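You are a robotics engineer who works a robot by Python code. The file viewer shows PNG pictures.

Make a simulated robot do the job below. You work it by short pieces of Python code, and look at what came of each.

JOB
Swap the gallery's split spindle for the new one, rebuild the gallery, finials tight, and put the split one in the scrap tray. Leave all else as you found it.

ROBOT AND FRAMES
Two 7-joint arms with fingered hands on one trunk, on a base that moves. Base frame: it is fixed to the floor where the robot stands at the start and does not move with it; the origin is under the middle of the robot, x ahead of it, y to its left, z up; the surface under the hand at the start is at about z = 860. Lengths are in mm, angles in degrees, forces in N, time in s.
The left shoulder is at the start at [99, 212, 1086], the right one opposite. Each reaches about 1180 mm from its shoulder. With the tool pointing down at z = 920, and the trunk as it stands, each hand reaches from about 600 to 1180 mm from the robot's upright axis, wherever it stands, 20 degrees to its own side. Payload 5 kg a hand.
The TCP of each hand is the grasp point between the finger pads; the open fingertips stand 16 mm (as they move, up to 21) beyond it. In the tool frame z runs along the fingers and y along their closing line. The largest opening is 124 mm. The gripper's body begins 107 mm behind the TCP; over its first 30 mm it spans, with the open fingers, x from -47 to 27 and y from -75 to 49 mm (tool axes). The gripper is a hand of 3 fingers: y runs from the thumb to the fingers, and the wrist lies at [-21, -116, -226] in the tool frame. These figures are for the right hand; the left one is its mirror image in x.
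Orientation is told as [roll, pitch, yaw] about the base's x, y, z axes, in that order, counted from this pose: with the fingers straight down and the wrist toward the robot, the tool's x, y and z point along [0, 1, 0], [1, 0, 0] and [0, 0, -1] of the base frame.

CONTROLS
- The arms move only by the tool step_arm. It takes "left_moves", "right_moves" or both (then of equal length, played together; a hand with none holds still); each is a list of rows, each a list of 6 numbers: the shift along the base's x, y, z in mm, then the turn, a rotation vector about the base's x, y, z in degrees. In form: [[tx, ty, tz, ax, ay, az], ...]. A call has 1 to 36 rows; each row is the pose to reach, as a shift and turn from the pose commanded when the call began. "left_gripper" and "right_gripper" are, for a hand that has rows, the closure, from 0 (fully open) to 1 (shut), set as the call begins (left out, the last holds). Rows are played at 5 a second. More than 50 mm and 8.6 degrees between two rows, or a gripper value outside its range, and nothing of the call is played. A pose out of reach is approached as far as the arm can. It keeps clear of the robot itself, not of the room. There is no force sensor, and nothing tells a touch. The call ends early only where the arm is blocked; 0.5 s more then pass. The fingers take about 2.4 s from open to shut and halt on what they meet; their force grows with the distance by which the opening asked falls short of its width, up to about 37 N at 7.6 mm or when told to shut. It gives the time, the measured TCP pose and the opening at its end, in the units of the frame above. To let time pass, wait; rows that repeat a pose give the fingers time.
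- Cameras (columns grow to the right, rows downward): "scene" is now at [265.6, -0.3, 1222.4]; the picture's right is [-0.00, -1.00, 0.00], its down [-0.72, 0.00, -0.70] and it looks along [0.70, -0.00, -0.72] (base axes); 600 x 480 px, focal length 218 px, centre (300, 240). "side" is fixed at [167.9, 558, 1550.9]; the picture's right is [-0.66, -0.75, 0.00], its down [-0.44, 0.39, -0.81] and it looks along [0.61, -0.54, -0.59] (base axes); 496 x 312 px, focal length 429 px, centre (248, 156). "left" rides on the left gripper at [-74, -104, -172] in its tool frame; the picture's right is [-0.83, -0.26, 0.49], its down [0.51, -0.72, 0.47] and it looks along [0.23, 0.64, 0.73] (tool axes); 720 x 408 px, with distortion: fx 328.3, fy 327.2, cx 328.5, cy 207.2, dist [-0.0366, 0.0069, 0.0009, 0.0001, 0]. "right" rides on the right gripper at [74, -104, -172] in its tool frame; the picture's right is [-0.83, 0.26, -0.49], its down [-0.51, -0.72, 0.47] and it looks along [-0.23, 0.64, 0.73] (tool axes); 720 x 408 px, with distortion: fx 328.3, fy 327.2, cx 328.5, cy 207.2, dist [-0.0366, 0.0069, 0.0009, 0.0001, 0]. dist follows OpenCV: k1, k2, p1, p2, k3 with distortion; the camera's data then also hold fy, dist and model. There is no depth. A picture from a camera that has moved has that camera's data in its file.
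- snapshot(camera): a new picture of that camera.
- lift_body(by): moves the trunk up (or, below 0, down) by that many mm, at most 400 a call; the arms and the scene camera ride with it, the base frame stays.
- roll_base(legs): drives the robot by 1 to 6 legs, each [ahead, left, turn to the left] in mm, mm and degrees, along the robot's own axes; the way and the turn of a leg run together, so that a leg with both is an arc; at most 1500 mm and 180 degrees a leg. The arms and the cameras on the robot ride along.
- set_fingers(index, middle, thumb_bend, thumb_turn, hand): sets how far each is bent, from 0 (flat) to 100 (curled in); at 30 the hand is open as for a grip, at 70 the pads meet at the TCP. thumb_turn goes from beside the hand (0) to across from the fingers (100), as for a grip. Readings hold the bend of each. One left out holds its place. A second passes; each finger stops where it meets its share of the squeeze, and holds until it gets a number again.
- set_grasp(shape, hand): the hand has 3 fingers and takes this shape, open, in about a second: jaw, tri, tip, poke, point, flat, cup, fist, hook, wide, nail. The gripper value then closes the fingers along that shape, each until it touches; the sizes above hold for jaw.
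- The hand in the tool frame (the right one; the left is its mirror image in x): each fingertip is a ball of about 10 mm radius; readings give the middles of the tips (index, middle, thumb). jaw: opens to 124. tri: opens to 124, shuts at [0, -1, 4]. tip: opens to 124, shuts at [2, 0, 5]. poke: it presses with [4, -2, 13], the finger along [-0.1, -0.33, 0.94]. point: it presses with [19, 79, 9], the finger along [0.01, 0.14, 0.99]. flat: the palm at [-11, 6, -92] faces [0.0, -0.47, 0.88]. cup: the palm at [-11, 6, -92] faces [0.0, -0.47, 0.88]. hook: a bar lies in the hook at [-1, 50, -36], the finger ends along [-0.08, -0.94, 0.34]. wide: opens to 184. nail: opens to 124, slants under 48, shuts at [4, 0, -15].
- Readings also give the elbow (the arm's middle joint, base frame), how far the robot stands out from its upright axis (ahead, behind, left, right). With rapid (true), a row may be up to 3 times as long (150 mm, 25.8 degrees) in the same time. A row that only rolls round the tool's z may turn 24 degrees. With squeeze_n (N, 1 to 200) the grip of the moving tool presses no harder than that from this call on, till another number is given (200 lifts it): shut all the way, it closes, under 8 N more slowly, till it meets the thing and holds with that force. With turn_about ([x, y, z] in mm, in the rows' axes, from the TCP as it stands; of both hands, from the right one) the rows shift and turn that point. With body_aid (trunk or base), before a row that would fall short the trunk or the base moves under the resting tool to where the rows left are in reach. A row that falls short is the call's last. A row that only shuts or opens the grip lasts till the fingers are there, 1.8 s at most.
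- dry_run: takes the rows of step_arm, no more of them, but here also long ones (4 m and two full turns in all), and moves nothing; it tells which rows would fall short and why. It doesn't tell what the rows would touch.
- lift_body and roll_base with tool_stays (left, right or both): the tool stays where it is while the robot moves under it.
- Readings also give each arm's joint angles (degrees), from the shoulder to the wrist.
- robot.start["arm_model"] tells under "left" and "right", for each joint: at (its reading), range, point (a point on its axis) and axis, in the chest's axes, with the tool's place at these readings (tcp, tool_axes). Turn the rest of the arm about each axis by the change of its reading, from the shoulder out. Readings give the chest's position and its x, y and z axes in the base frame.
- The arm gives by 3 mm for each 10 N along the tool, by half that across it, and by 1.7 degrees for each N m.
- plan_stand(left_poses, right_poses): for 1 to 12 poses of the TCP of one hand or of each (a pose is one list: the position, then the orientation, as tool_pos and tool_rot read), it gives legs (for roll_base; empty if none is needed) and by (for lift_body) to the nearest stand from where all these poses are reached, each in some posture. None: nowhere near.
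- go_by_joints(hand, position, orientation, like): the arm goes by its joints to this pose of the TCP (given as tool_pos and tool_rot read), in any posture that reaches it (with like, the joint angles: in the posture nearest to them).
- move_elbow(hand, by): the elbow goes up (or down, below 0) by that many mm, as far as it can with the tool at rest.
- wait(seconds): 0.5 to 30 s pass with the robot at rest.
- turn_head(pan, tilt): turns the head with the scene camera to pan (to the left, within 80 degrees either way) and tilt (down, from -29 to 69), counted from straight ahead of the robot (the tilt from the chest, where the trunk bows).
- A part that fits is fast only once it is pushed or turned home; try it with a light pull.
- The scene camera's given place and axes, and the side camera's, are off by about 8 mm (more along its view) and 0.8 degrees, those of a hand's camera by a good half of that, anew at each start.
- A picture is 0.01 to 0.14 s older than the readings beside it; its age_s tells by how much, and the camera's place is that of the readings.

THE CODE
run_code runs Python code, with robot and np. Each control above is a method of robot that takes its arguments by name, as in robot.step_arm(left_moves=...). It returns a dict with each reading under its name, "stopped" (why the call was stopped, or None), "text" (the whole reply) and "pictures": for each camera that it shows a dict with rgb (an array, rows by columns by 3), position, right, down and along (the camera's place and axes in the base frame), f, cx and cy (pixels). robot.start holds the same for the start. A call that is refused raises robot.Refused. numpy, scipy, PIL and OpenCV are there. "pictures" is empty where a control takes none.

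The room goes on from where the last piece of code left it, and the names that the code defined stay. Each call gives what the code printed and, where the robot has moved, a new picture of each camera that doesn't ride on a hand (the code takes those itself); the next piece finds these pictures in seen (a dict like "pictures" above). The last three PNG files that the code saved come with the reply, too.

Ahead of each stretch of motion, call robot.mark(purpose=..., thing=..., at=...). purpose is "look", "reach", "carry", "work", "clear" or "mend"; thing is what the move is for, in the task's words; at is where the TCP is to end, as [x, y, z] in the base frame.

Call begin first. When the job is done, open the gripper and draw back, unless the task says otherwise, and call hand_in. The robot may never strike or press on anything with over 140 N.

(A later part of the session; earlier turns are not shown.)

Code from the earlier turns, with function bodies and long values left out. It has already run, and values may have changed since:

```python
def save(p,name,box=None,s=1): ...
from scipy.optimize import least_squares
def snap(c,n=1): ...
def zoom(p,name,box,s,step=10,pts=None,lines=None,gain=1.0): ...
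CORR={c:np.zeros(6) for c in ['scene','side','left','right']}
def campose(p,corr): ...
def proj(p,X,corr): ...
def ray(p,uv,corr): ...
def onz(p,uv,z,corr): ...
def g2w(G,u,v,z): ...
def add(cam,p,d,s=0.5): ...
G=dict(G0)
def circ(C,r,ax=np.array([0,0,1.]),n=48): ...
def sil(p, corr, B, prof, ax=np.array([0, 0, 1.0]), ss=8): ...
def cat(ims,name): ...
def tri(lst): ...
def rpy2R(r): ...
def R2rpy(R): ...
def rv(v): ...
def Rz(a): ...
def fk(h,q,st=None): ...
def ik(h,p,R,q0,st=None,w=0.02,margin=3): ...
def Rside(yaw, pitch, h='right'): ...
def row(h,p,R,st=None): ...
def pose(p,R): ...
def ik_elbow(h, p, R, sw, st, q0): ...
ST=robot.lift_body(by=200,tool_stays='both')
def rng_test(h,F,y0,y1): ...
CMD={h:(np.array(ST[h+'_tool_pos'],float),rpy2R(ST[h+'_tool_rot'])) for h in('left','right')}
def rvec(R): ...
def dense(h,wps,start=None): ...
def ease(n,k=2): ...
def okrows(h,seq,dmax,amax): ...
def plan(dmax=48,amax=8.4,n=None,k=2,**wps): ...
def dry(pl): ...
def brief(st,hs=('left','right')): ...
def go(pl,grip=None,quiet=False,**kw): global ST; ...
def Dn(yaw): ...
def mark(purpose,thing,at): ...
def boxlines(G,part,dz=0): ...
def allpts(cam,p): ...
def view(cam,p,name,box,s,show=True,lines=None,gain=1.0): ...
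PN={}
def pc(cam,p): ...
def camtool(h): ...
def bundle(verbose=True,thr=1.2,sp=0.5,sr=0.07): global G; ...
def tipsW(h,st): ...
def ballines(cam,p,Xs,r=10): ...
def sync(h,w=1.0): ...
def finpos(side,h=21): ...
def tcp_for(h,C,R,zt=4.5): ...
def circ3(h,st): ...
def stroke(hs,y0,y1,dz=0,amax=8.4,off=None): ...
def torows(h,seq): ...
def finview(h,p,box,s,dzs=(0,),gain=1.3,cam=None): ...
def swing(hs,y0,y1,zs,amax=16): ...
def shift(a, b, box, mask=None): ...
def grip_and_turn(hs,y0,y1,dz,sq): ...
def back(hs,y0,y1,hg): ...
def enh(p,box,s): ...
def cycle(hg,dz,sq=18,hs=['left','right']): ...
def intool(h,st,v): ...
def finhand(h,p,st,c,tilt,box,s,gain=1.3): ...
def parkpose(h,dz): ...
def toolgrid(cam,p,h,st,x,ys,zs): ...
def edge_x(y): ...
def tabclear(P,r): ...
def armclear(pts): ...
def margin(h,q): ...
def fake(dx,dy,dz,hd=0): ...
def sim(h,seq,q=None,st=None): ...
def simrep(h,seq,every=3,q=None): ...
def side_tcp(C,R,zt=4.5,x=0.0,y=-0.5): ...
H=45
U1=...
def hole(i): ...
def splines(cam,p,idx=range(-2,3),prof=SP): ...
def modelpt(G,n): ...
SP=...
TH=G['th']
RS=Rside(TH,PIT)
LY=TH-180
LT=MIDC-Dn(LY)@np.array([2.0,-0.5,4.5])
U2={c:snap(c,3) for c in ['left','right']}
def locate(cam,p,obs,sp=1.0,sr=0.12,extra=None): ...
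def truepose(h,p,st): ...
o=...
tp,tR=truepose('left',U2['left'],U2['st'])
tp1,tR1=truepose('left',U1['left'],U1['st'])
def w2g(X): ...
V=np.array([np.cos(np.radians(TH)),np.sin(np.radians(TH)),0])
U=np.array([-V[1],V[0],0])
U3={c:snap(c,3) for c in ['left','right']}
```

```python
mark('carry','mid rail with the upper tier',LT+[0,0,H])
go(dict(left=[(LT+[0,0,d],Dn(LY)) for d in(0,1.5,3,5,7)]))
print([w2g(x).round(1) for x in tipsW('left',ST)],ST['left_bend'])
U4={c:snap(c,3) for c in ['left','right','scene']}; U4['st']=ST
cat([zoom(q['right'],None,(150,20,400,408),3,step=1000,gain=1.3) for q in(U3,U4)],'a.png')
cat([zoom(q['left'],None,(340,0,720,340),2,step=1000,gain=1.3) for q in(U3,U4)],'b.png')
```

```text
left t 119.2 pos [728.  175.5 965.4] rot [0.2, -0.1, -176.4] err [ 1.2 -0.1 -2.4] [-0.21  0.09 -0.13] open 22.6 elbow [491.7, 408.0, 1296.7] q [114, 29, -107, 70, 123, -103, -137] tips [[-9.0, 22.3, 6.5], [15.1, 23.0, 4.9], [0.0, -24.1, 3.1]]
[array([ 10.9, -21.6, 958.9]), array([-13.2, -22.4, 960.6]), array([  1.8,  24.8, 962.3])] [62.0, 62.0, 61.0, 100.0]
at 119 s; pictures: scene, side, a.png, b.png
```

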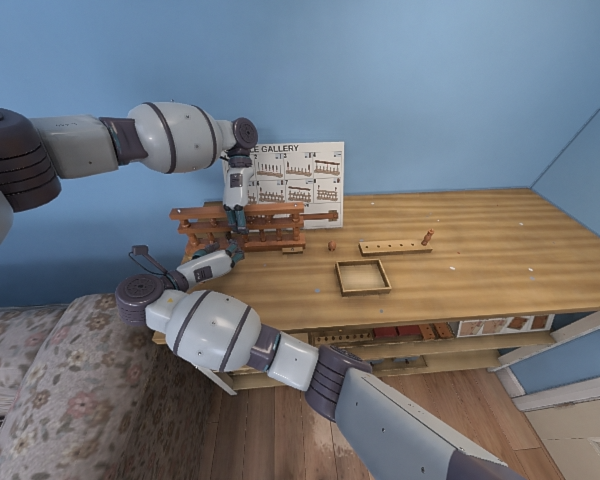

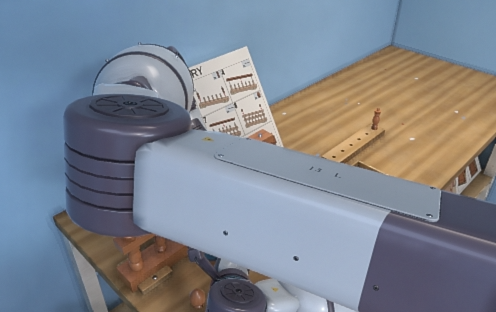

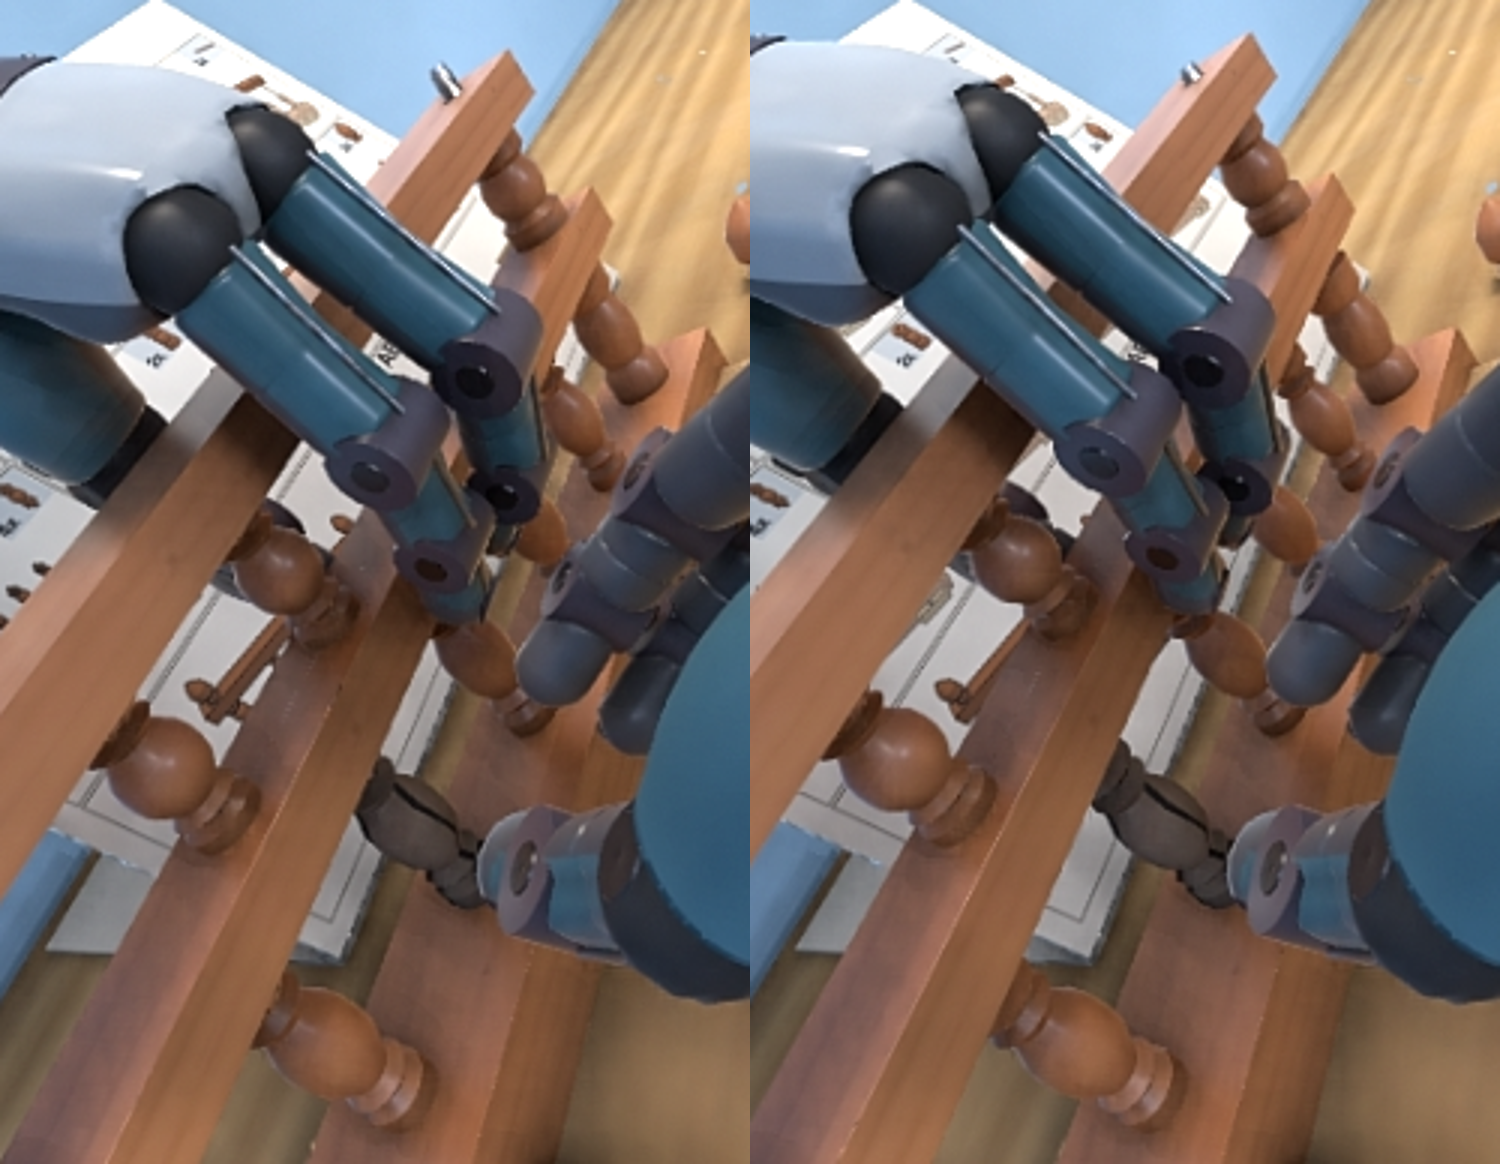

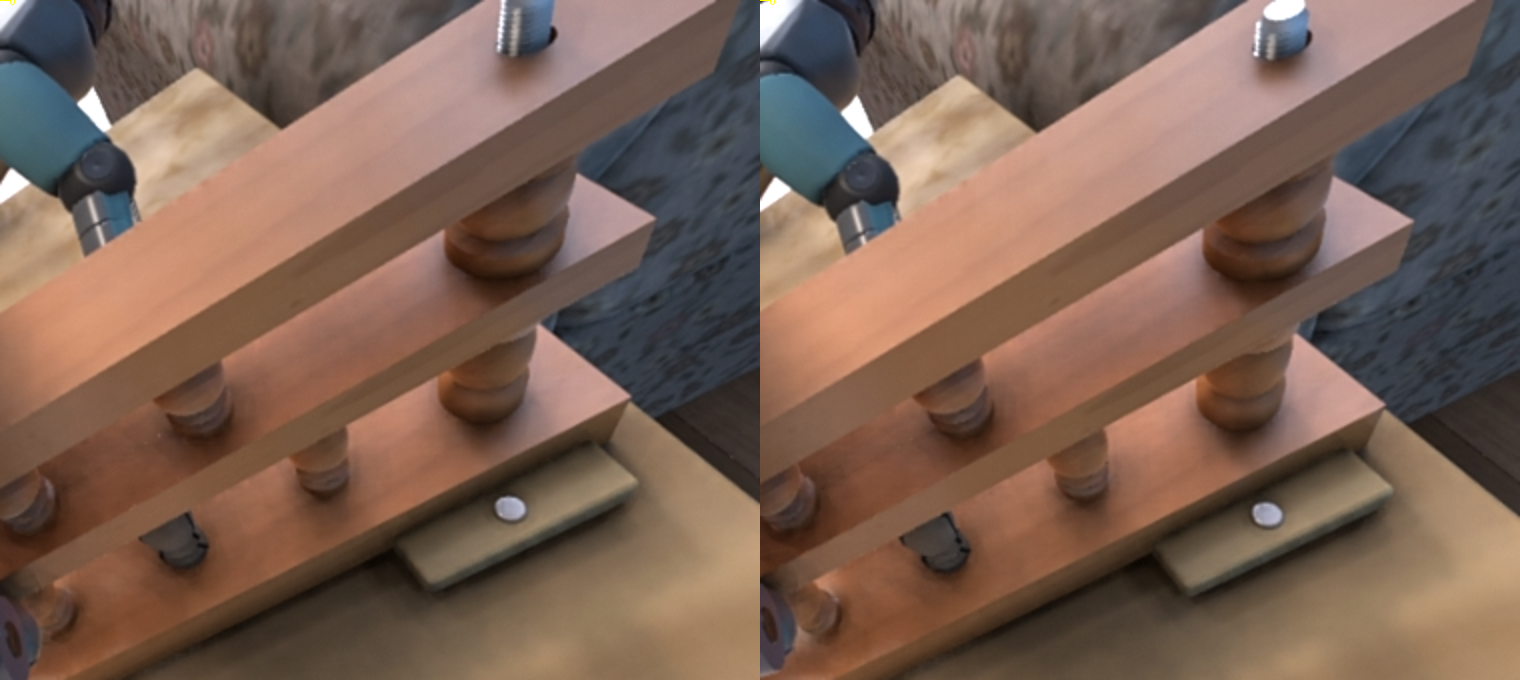

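```python
for nm,b in[('-2',(335,152,358,180)),('-1',(335,192,341,212)),('0',(302,228,322,252)),('1',(278,282,306,318)),('2',(248,358,296,398)),('post',(348,122,372,155)),('midcorner',(338,78,356,98))]:
    print(nm,shift(U3['right'],U4['right'],b))
cat([zoom(q['scene'],None,(165,195,315,260),5,step=1000,gain=1.3) for q in(U1,U4)],'c.png')
```

```text
-2 [ 0.08 -0.02]
-1 [ 0.26 -0.02]
0 [ 0.06 -0.03]
1 [ 0.06 -0.11]
2 [ 0.07 -0.15]
post [-0.01 -0.12]
midcorner [-2.79 -4.48]
at 119 s; pictures: c.png
```

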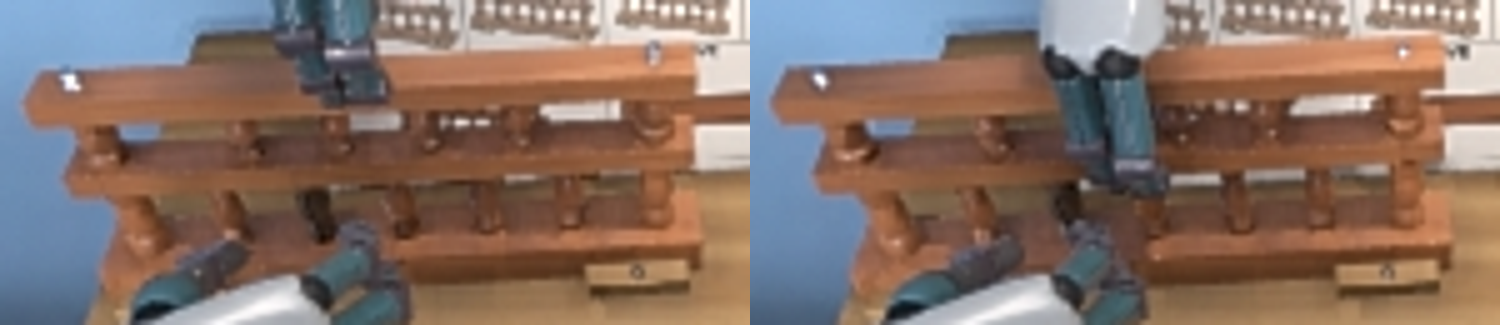

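```python
go(dict(left=[(LT+[0,0,d],Dn(LY)) for d in(9,12,16,21,27,33,39,43,46)]))
print([w2g(x).round(1) for x in tipsW('left',ST)],ST['left_bend'])
U5={c:snap(c,3) for c in ['left','right','scene']}; U5['st']=ST
for nm,b in[('-2',(335,152,358,180)),('0',(302,228,322,252)),('1',(278,282,306,318)),('2',(248,358,296,398)),('post',(348,122,372,155))]:
    print(nm,shift(U3['right'],U5['right'],b))
save(U5['left'],'a.png',None,2); save(U5['right'],'b.png',None,2)
```

```text
left t 121.2 pos [ 727.6  175.2 1005.2] rot [0.2, 0.0, -176.4] err [ 0.8 -0.4 -1.6] [-0.2  -0.01 -0.13] open 22.6 elbow [488.4, 414.8, 1314.5] q [116, 29, -106, 71, 124, -105, -135] tips [[-8.3, 21.7, 5.1], [15.1, 23.0, 4.9], [0.0, -24.1, 3.1]]
[array([   9.9,  -21.4, 1000.1]), array([ -13.5,  -22.8, 1000.4]), array([   1.5,   24.3, 1002.1])] [62.0, 62.0, 61.0, 100.0]
-2 [-0.08 -0.5 ]
0 [-0.03 -0.15]
1 [-0.15 -0.65]
2 [-0.29 -0.37]
post [-0.14 -0.49]
at 121 s; pictures: scene, side, a.png, b.png
```

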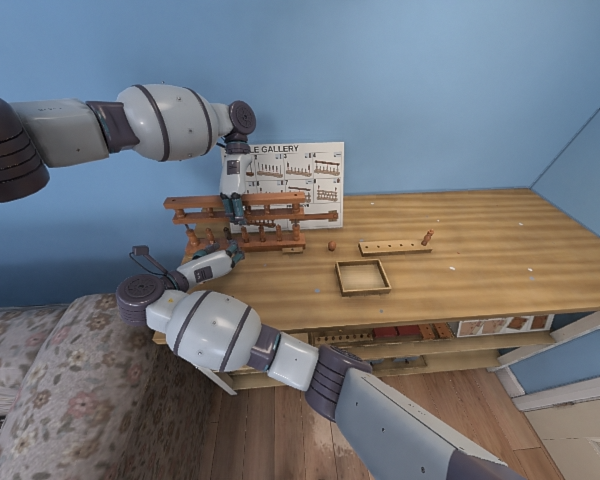

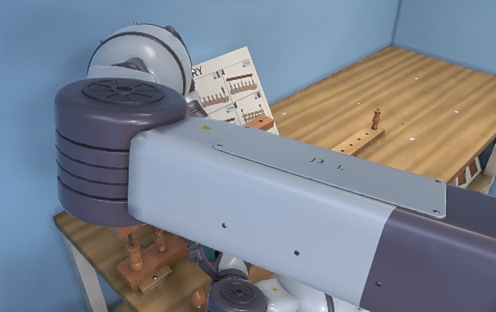

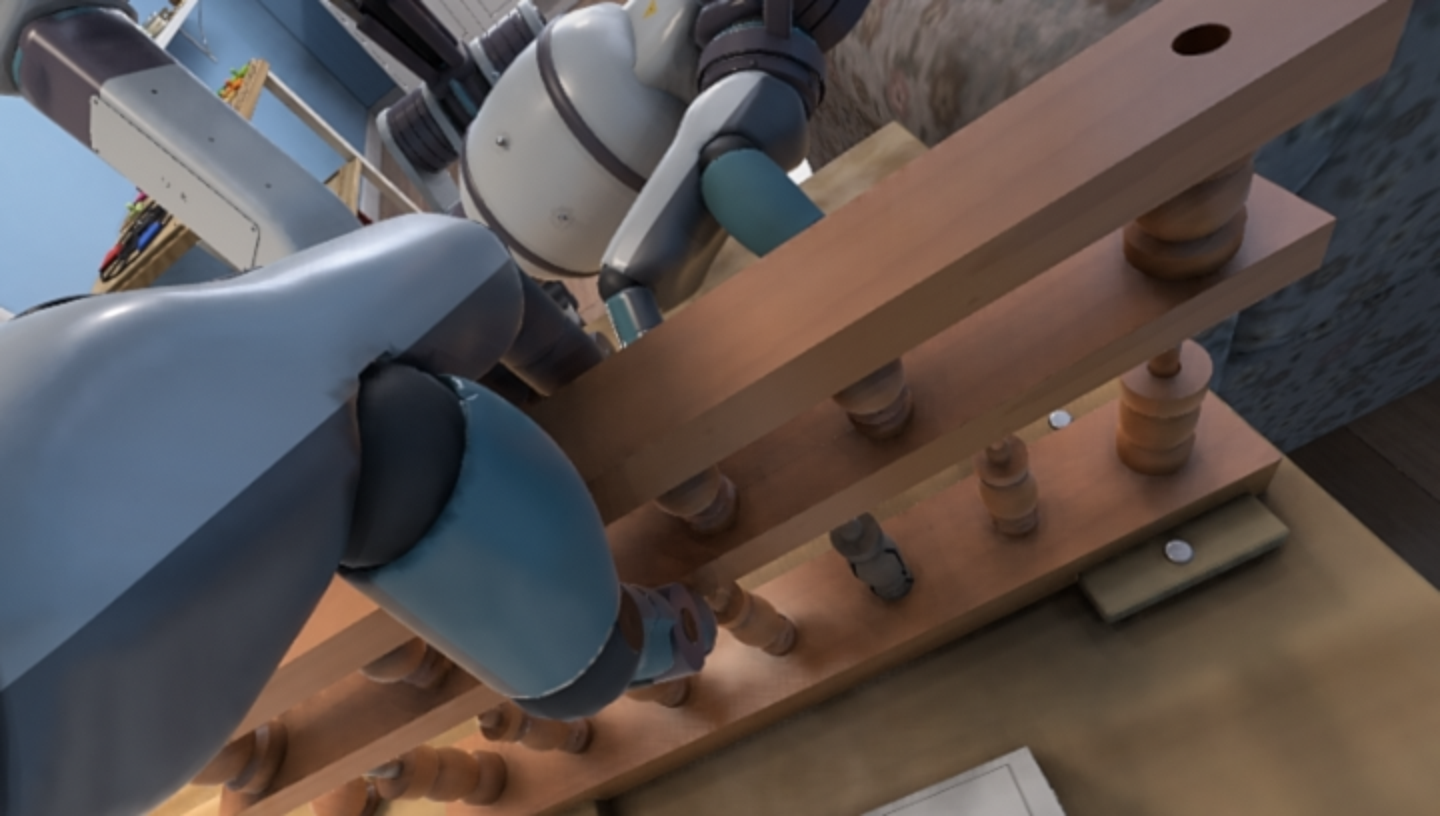

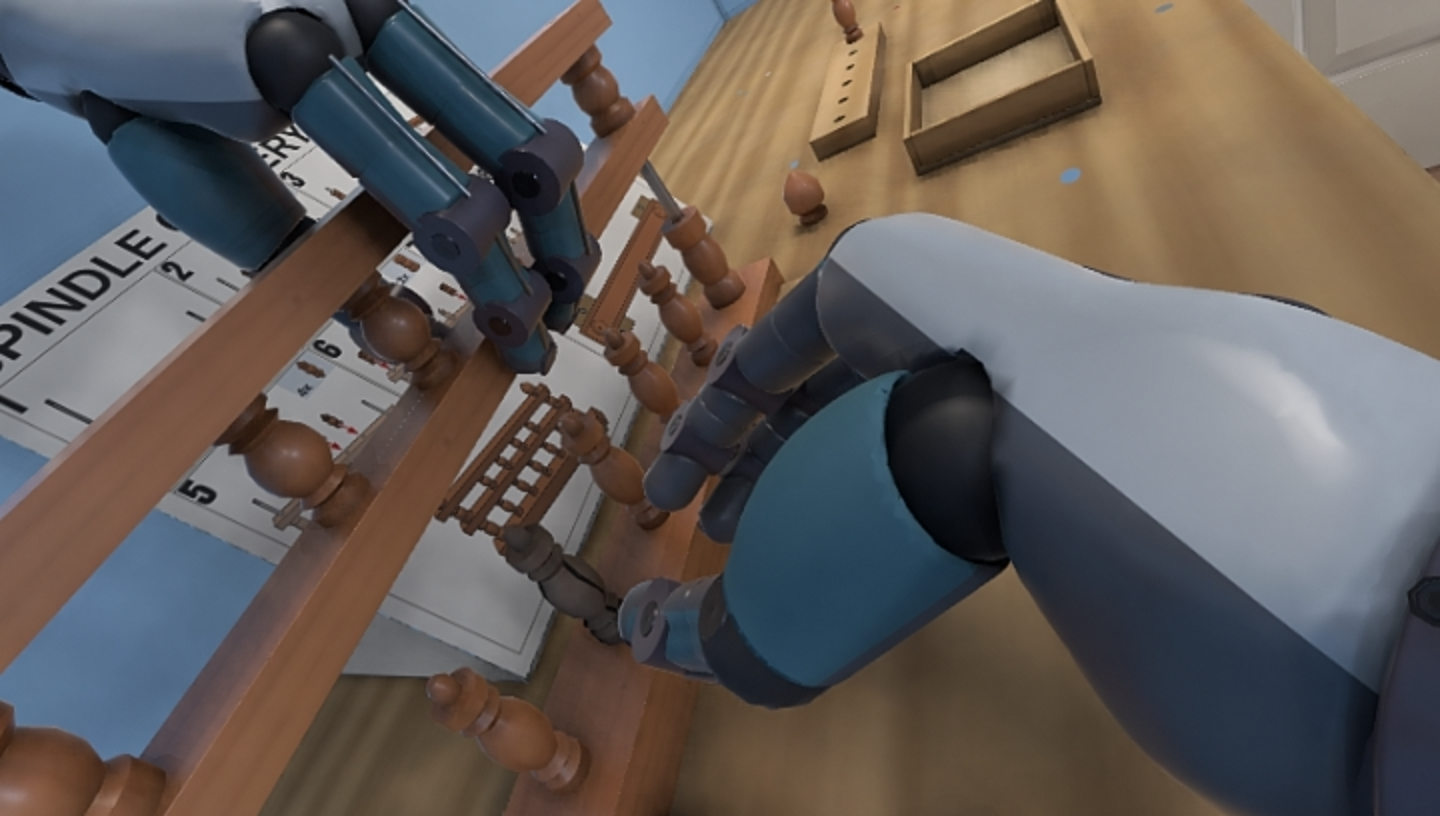

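```python
PN[id(U5['right'])]=np.zeros(6)
U5r=dict(U1['right']); U5r['rgb']=U5['right']['rgb']; PN[id(U5r)]=PN[id(U1['right'])]
def hole(i): return g2w(G,i*56.0,0,G['Zb'])
SPU=SP+[(61,4),(66,4),(69.5,2)]
zoom(U5r,'a.png',(205,190,345,408),6,lines=splines('right',U5r,[0,1,2],SPU),gain=1.6)
view('left',U5['left'],'b.png',(400,160,660,320),5,lines=splines('left',U5['left'],[1,2],SPU),gain=1.5)
```

```text
b.png left {'mid_BLb': (640.9, 175.3), 'base_FLt': (589.4, 179.9), 'base_FLb': (586.4, 197.4), 'base_BLt': (641.6, 225.7), 'base_BLb': (633.8, 241.5), 'screw_L': (531.1, 207.5), 'cleat_L_FL': (560.9, 182.3), 'cleat_L_FR': (490.4, 220.4), 'cleat_L_BL': (576.1, 196.7), 'cleat_L_BR': (502.1, 235.7)}
at 121 s; pictures: a.png, b.png
```

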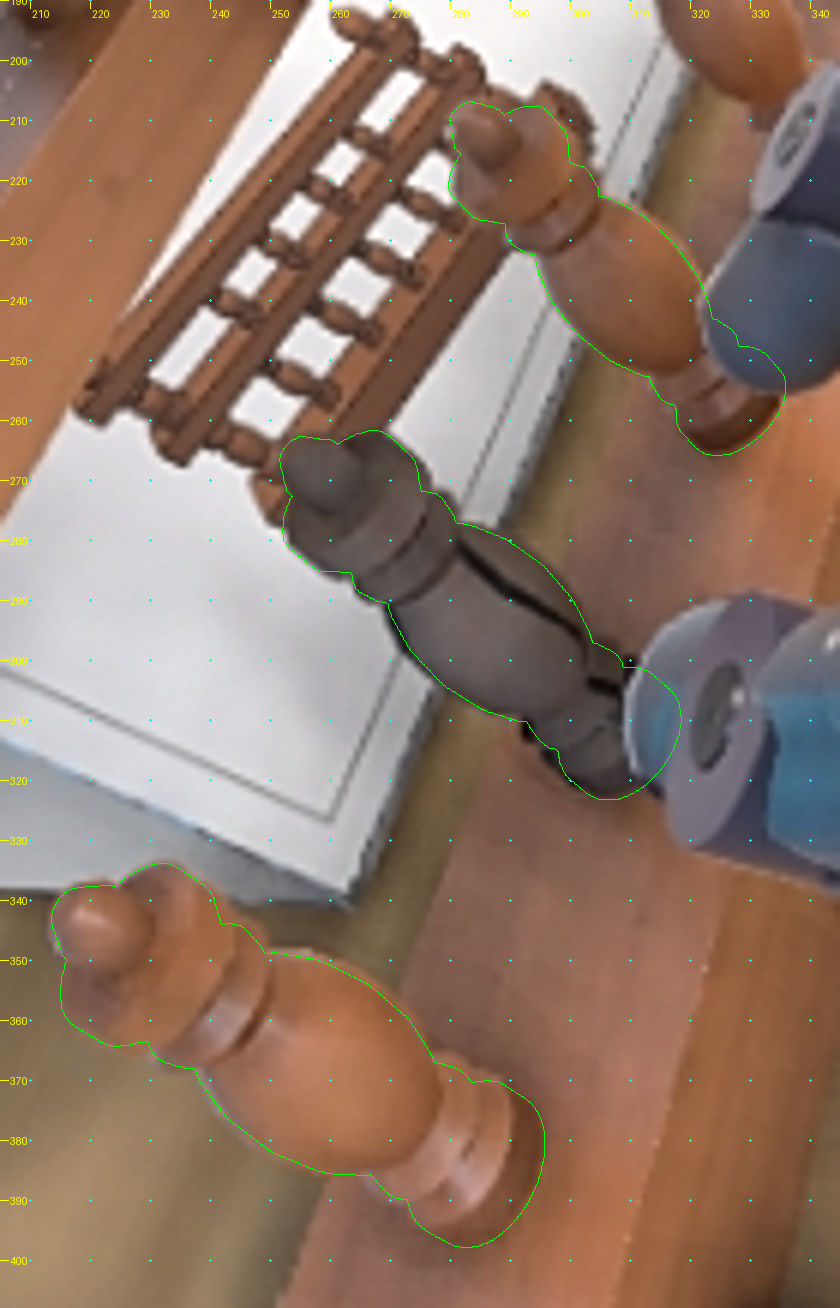

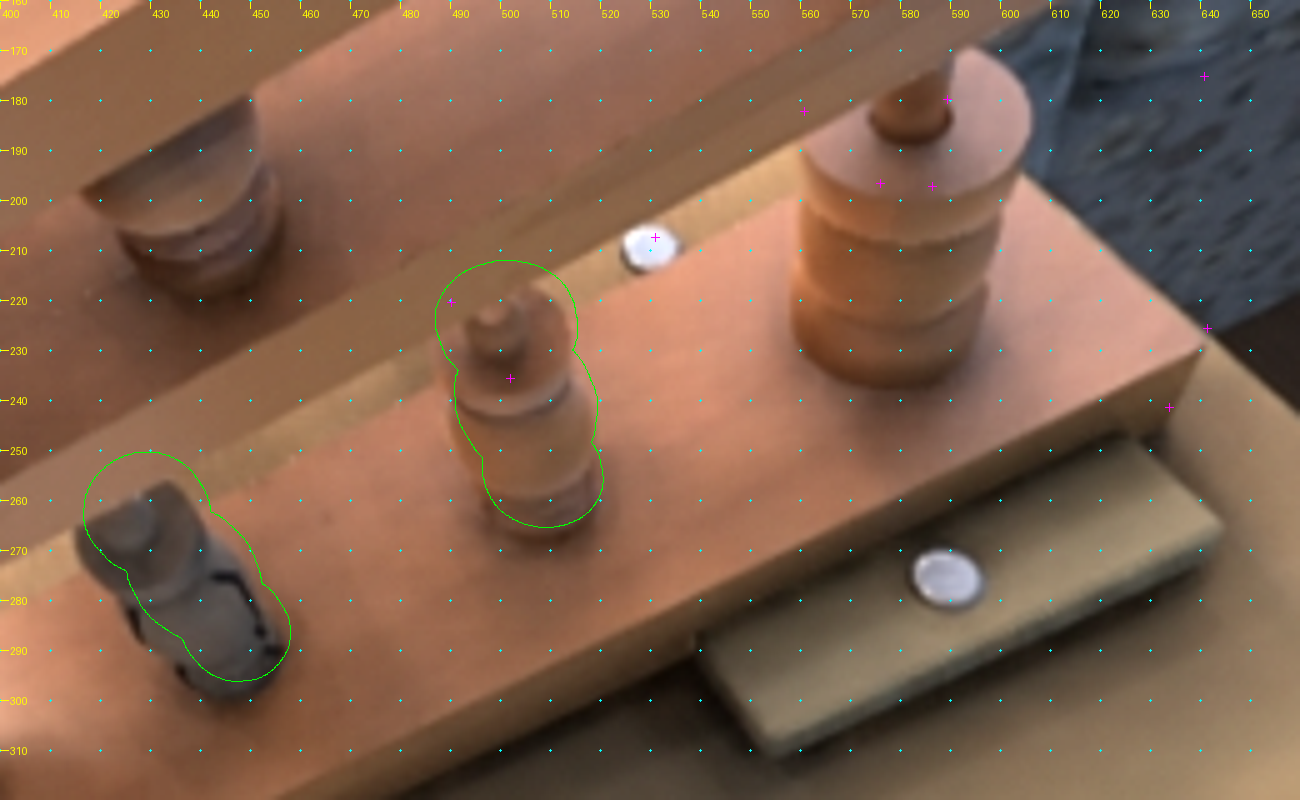

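```python
def side_grip(B,R,hh=35.8,f=2.9,y=1.0):
    fw=np.r_[R[:2,2],0]; fw/=np.linalg.norm(fw)
    return np.array(B)+[0,0,hh]-f*fw-y*R[:,1]
SPT=side_grip(hole(1),RS); print(SPT)
pl=plan(dmax=14,right=[(SPT-V*32+[0,0,2],RS),(SPT,RS)]); d=dry(pl); print(len(pl['right']),d,[round(armclear(x[2])) for x in sim('right',pl['right'])])
if d==['every row is in reach']:
    mark('reach','split spindle',SPT); go(pl)
    V1={c:snap(c,3) for c in ['left','right','scene']}; V1['st']=ST
    view('right',V1['right'],'a.png',(230,150,400,408),5,lines=splines('right',V1['right'],[0,1,2],SPU),gain=1.6)
    zoom(V1['left'],'b.png',(340,210,530,340),7,gain=1.6)
    print(shift(U5['left'],V1['left'],(530,215,645,312)),shift(U5['left'],V1['left'],(560,90,670,140)))
```

```text
[720.85095519 230.29897752 924.84887564]
7 ['every row is in reach'] [40, 37, 34, 35, 35, 36, 37]
right t 123.0 pos [723.  230.1 925.4] rot [65.1, -0.1, -86.4] err [ 2.1 -0.2  0.6] [-0.09 -0.11 -0.13] open 27.0 elbow [376.4, -89.1, 951.7] q [64, -11, -72, 78, -36, -114, 162] tips [[8.7, 22.3, 5.5], [-16.3, 23.3, 5.2], [0.4, -22.8, 2.7]]
a.png right {}
[-0.4   0.13] [-0.41  2.73]
at 123 s; pictures: scene, side, a.png, b.png
```

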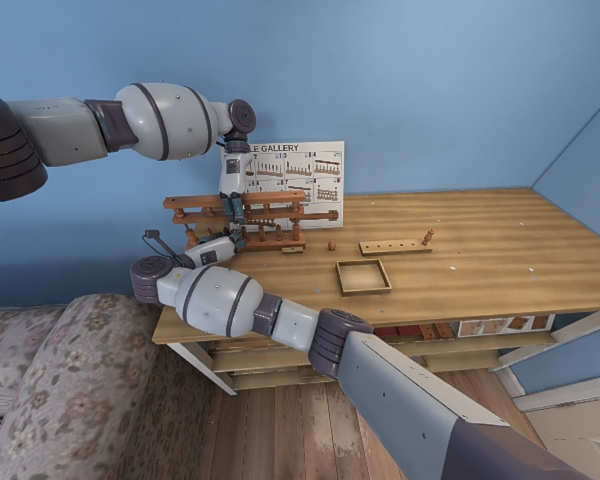

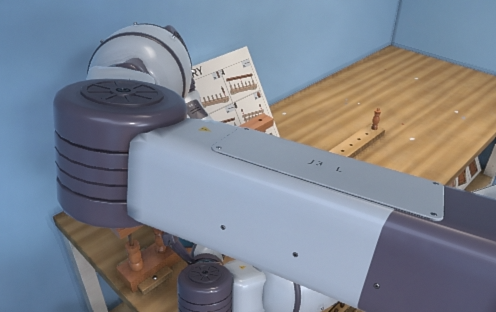

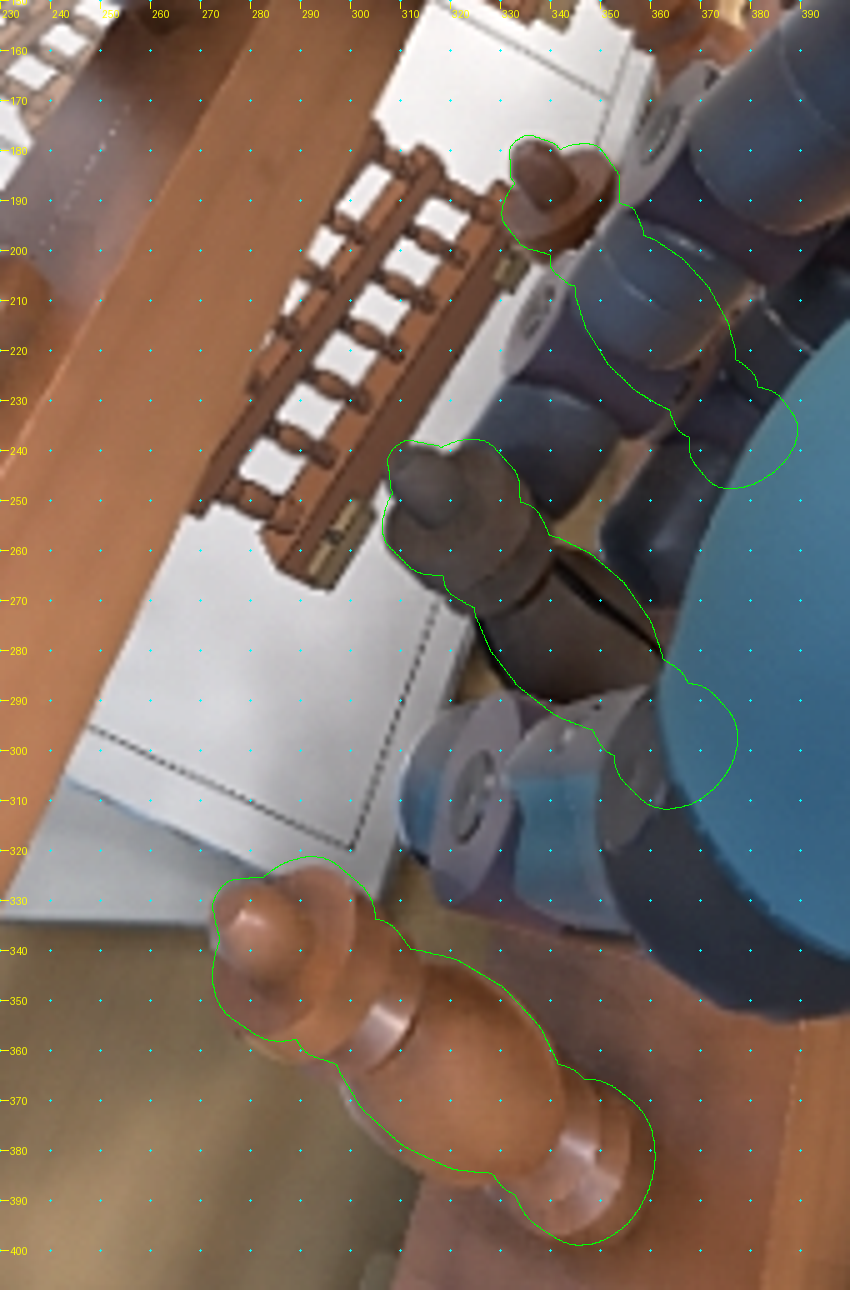

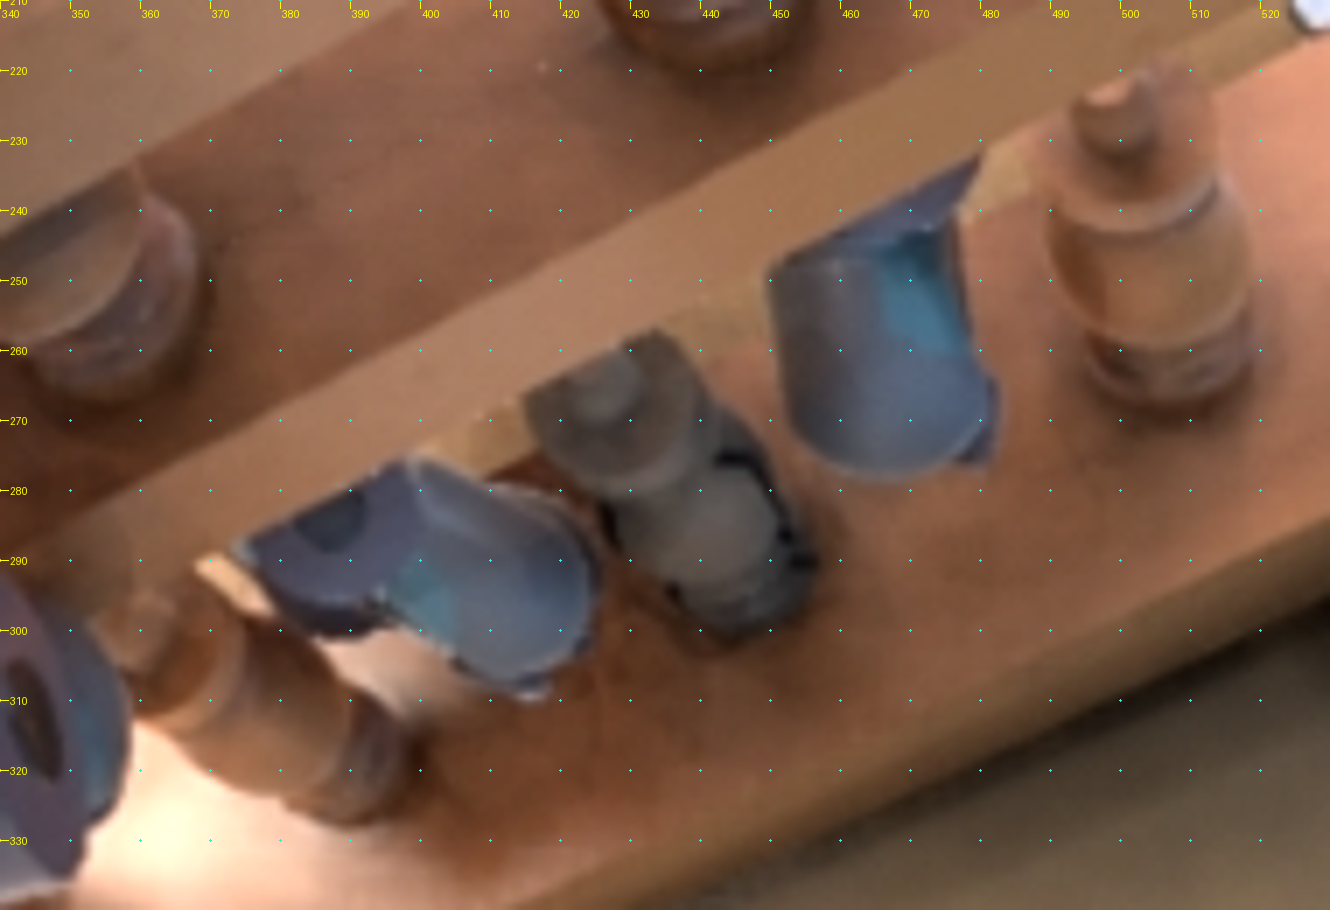

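```python
boxes=[('Lend',(560,90,670,140)),('tophole',(582,8,620,30)),('up2',(415,180,460,222)),('up1',(328,235,370,268)),('up-1',(180,322,225,346)),('up-2',(100,362,148,402))]
for nm,b in boxes: print(nm,[shift(U3['left'],q['left'],b).tolist() for q in(U4,U5,V1)])
cat([zoom(q['left'],None,(90,0,720,408),1,step=1000,gain=1.3) for q in(U3,V1)],'a.png')
cat([zoom(q['scene'],None,(155,185,315,260),5,step=1000,gain=1.3) for q in(U5,V1)],'c.png')
save(V1['right'],'b.png',None,2)
```

```text
Lend [[-1.35, 1.31], [-0.63, -0.12], [-1.03, 2.62]]
tophole [[-1.66, 2.77], [-4.48, -2.39], [-2.27, 0.77]]
up2 [[0.26, -1.27], [-0.04, -1.23], [1.13, -0.07]]
up1 [[0.06, -1.54], [-0.07, -1.19], [0.77, -0.53]]
up-1 [[-0.9, -2.19], [-0.34, -1.66], [-0.33, -1.38]]
up-2 [[-0.97, -1.81], [-0.06, -1.26], [-1.91, -0.53]]
at 123 s; pictures: a.png, c.png, b.png
```

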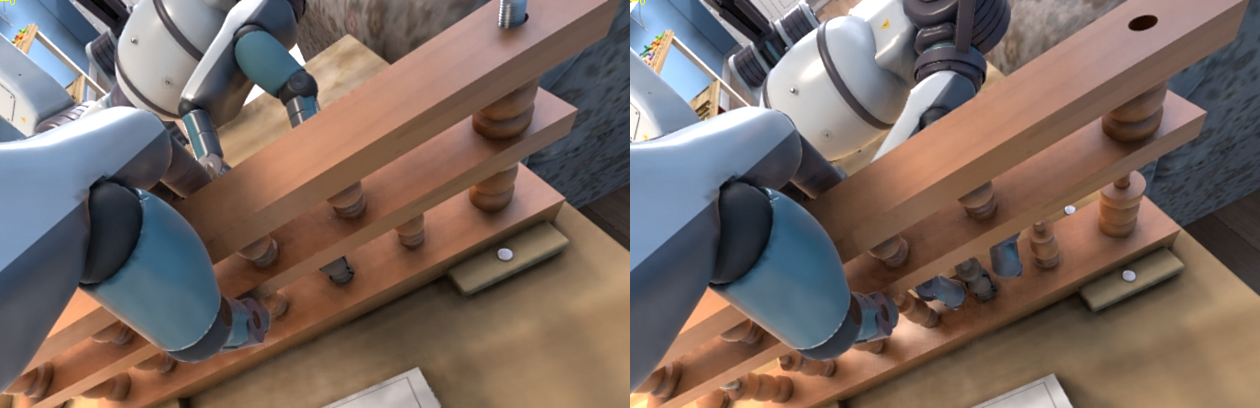

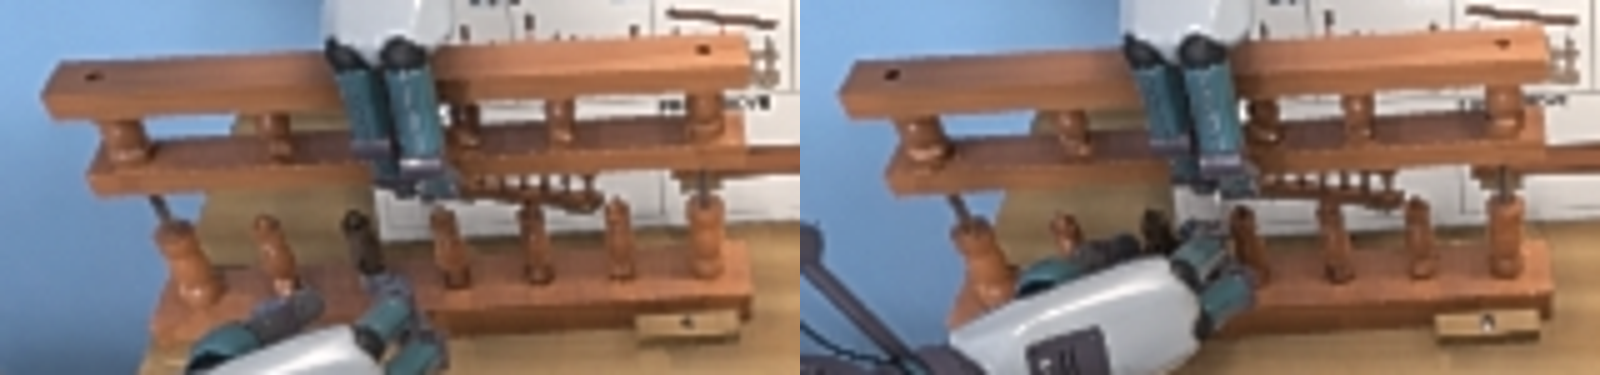

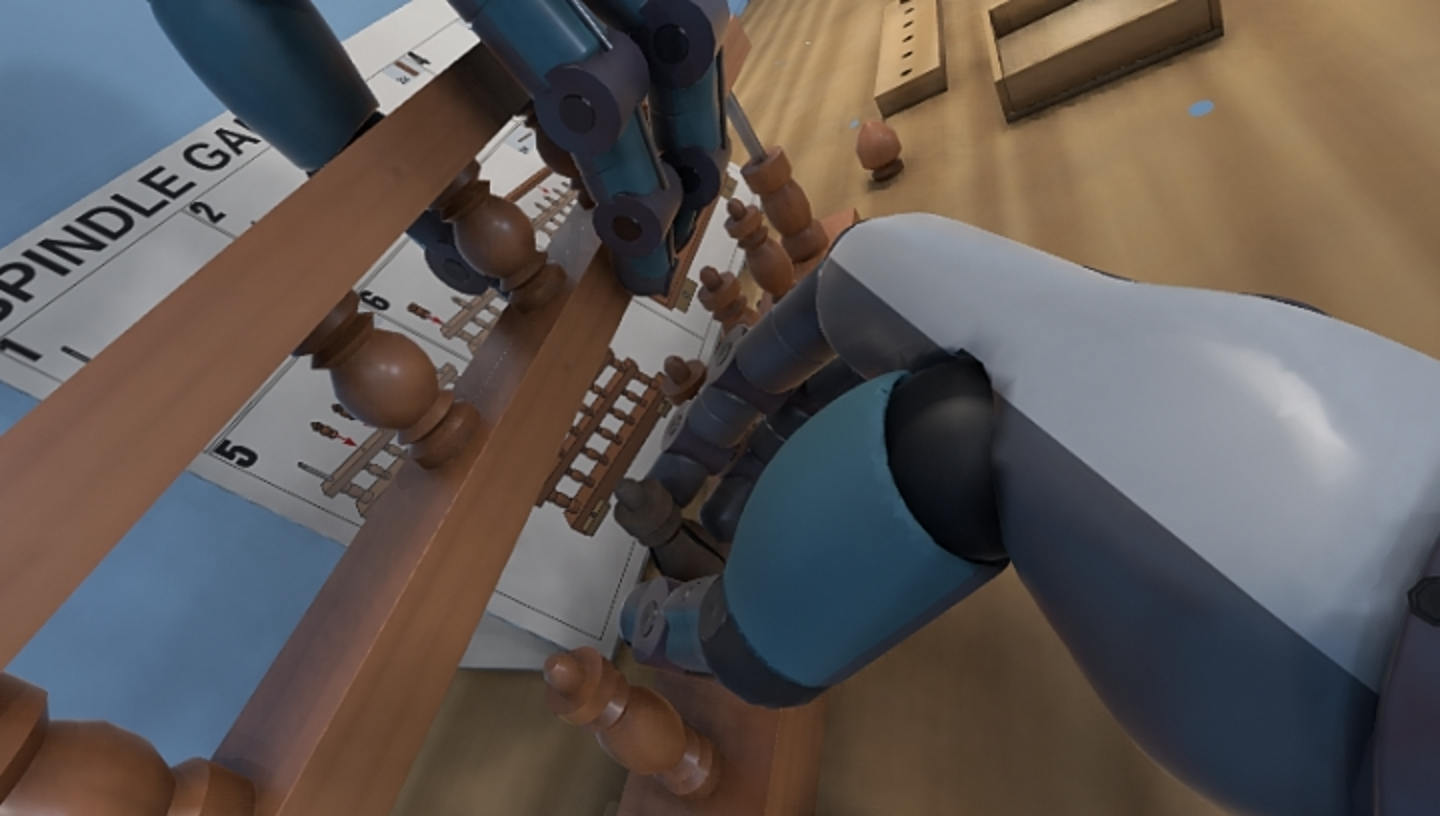

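```python
view('left',V1['left'],'b.png',(515,160,655,320),7,gain=1.4)
```

```text
b.png left {'mid_BLb': (640.5, 175.5), 'base_FLt': (589.0, 180.1), 'base_FLb': (586.1, 197.6), 'base_BLt': (641.2, 225.8), 'base_BLb': (633.5, 241.6), 'screw_L': (530.9, 207.7), 'cleat_L_FL': (560.6, 182.6), 'cleat_L_BL': (575.8, 196.9)}
at 123 s; pictures: b.png
```

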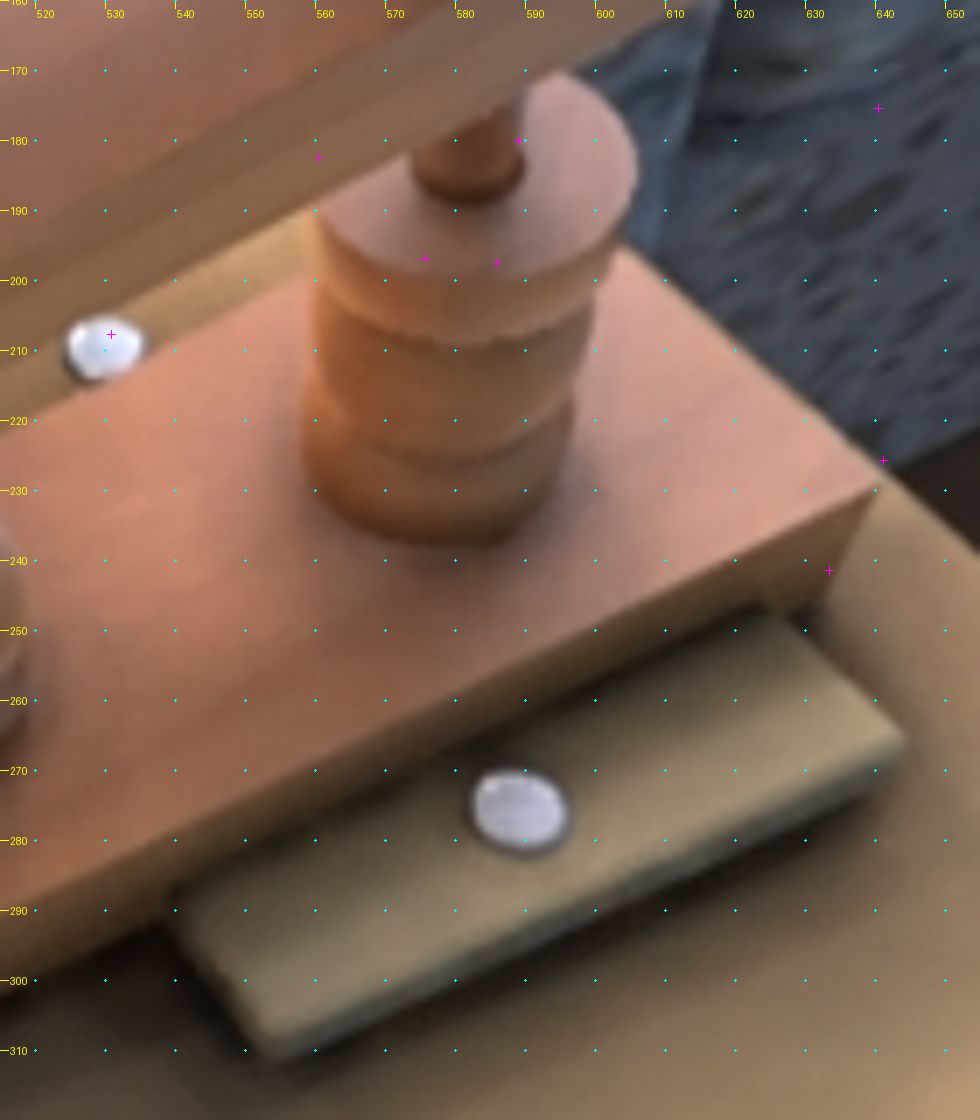

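```python
o={'base_BLt':(640.7,229.4),'bscrew_L':(589.3,275.7),'screw_L':(530,209.7),'bcleat_L_BL':(644.5,265),'bcleat_L_BR':(553,308.5),
   tuple(hole(1)+[0,0,68]):(426.3,264.3),tuple(hole(2)+[0,0,68]):(498.3,224.5),tuple(hole(0)+[0,0,68]):(357.3,298.3)}
locate('left',V1['left'],o,sp=1.5,sr=0.3); print(PN[id(V1['left'])].round(2),truepose('left',V1['left'],V1['st'])[0],ST['left_tool_pos'])
def ballines(cam,p,Xs,r=9.3):
    C,_=campose(p,pc(cam,p)); return [proj(p,circ(X,r,(X-C)/np.linalg.norm(X-C)),pc(cam,p)) for X in Xs]
TIPS0=np.array([[8.6,22.3,5],[-15.8,22.6,5],[0.3,-22.6,2.8]])
Tw=np.array([intool('right',V1['st'],t) for t in TIPS0])
zoom(V1['left'],'b.png',(340,210,530,340),7,gain=1.6,lines=splines('left',V1['left'],[0,1,2],SPU)+ballines('left',V1['left'],Tw))
print([w2g(t).round(1) for t in Tw])
```

```text
res [[0.2, -0.0], [-0.2, 0.6], [0.1, 1.2], [-0.8, 0.4], [0.9, -0.7], [-1.3, -1.1], [0.5, -1.0], [0.7, 0.6]]
[ 0.95 -3.25  1.24  0.08  0.07  0.26] [ 724.25086168  177.35735781 1005.62090329] [727.5, 175.2, 1005.4]
[array([ 34.4,   7.3, 931.1]), array([ 34. ,  -2.9, 909. ]), array([ 79.3,   2. , 924.5])]
at 123 s; pictures: b.png
```

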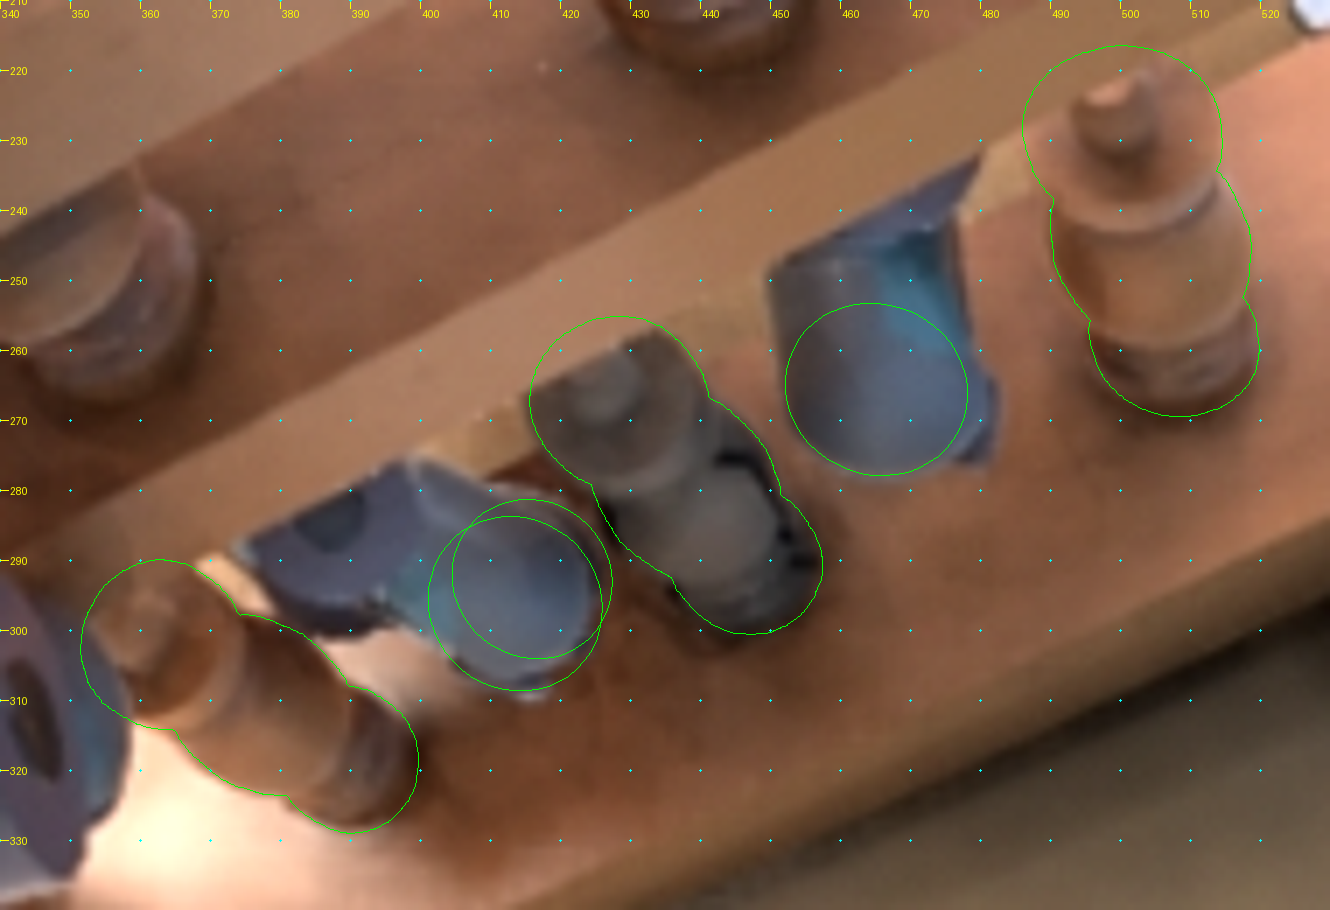

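```python
CMD['right']=(CMD['right'][0]+V*1.3+[0,0,0.3],CMD['right'][1])
go(dict(right=[(SPT,RS)]*4),grip=dict(right=1),squeeze_n=8)
print([w2g(t).round(1) for t in tipsW('right',ST)],ST['right_bend'],'left',ST['left_opening'],ST['left_fingertips'])
V2={c:snap(c,3) for c in ['left','right']}; V2['st']=ST
def railchk(q): print('rail',[(nm,shift(U5['left'],q['left'],b).tolist()) for nm,b in boxes if nm!='tophole'],'base',shift(U5['left'],q['left'],(530,215,645,312)))
railchk(V2)
PN[id(V2['left'])]=PN[id(V1['left'])]
cat([zoom(q['right'],None,(295,200,375,330),7,gain=1.8) for q in(V1,V2)],'a.png')
zoom(V2['left'],'b.png',(340,210,530,340),7,gain=1.6,lines=splines('left',V2['left'],[1],SPU))
```

```text
right t 124.3 pos [720.1 230.  926.2] rot [65.0, -0.1, -86.4] err [-0.8 -0.3  1.4] [-0.1  -0.01 -0.13] open 15.2 elbow [379.6, -91.2, 956.3] q [65, -10, -74, 79, -34, -115, 163] tips [[9.0, 16.3, 4.8], [-16.2, 17.3, 4.9], [1.0, -17.9, 2.8]]
[array([ 40.4,   4.4, 932.4]), array([ 39.4,  -6.1, 909.5]), array([ 7.460e+01, -7.000e-01,  9.259e+02])] [66.0, 65.0, 65.0, 100.0] left 23.7 [[-9.1, 20.8, 4.9], [15.4, 21.6, 4.6], [0.2, -25.1, 3.7]]
rail [('Lend', [-0.39, 3.61]), ('up2', [1.68, 1.41]), ('up1', [1.09, 0.78]), ('up-1', [-0.21, 0.27]), ('up-2', [-2.61, 0.83])] base [-0.17  0.04]
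at 124 s; pictures: scene, side, a.png, b.png
```

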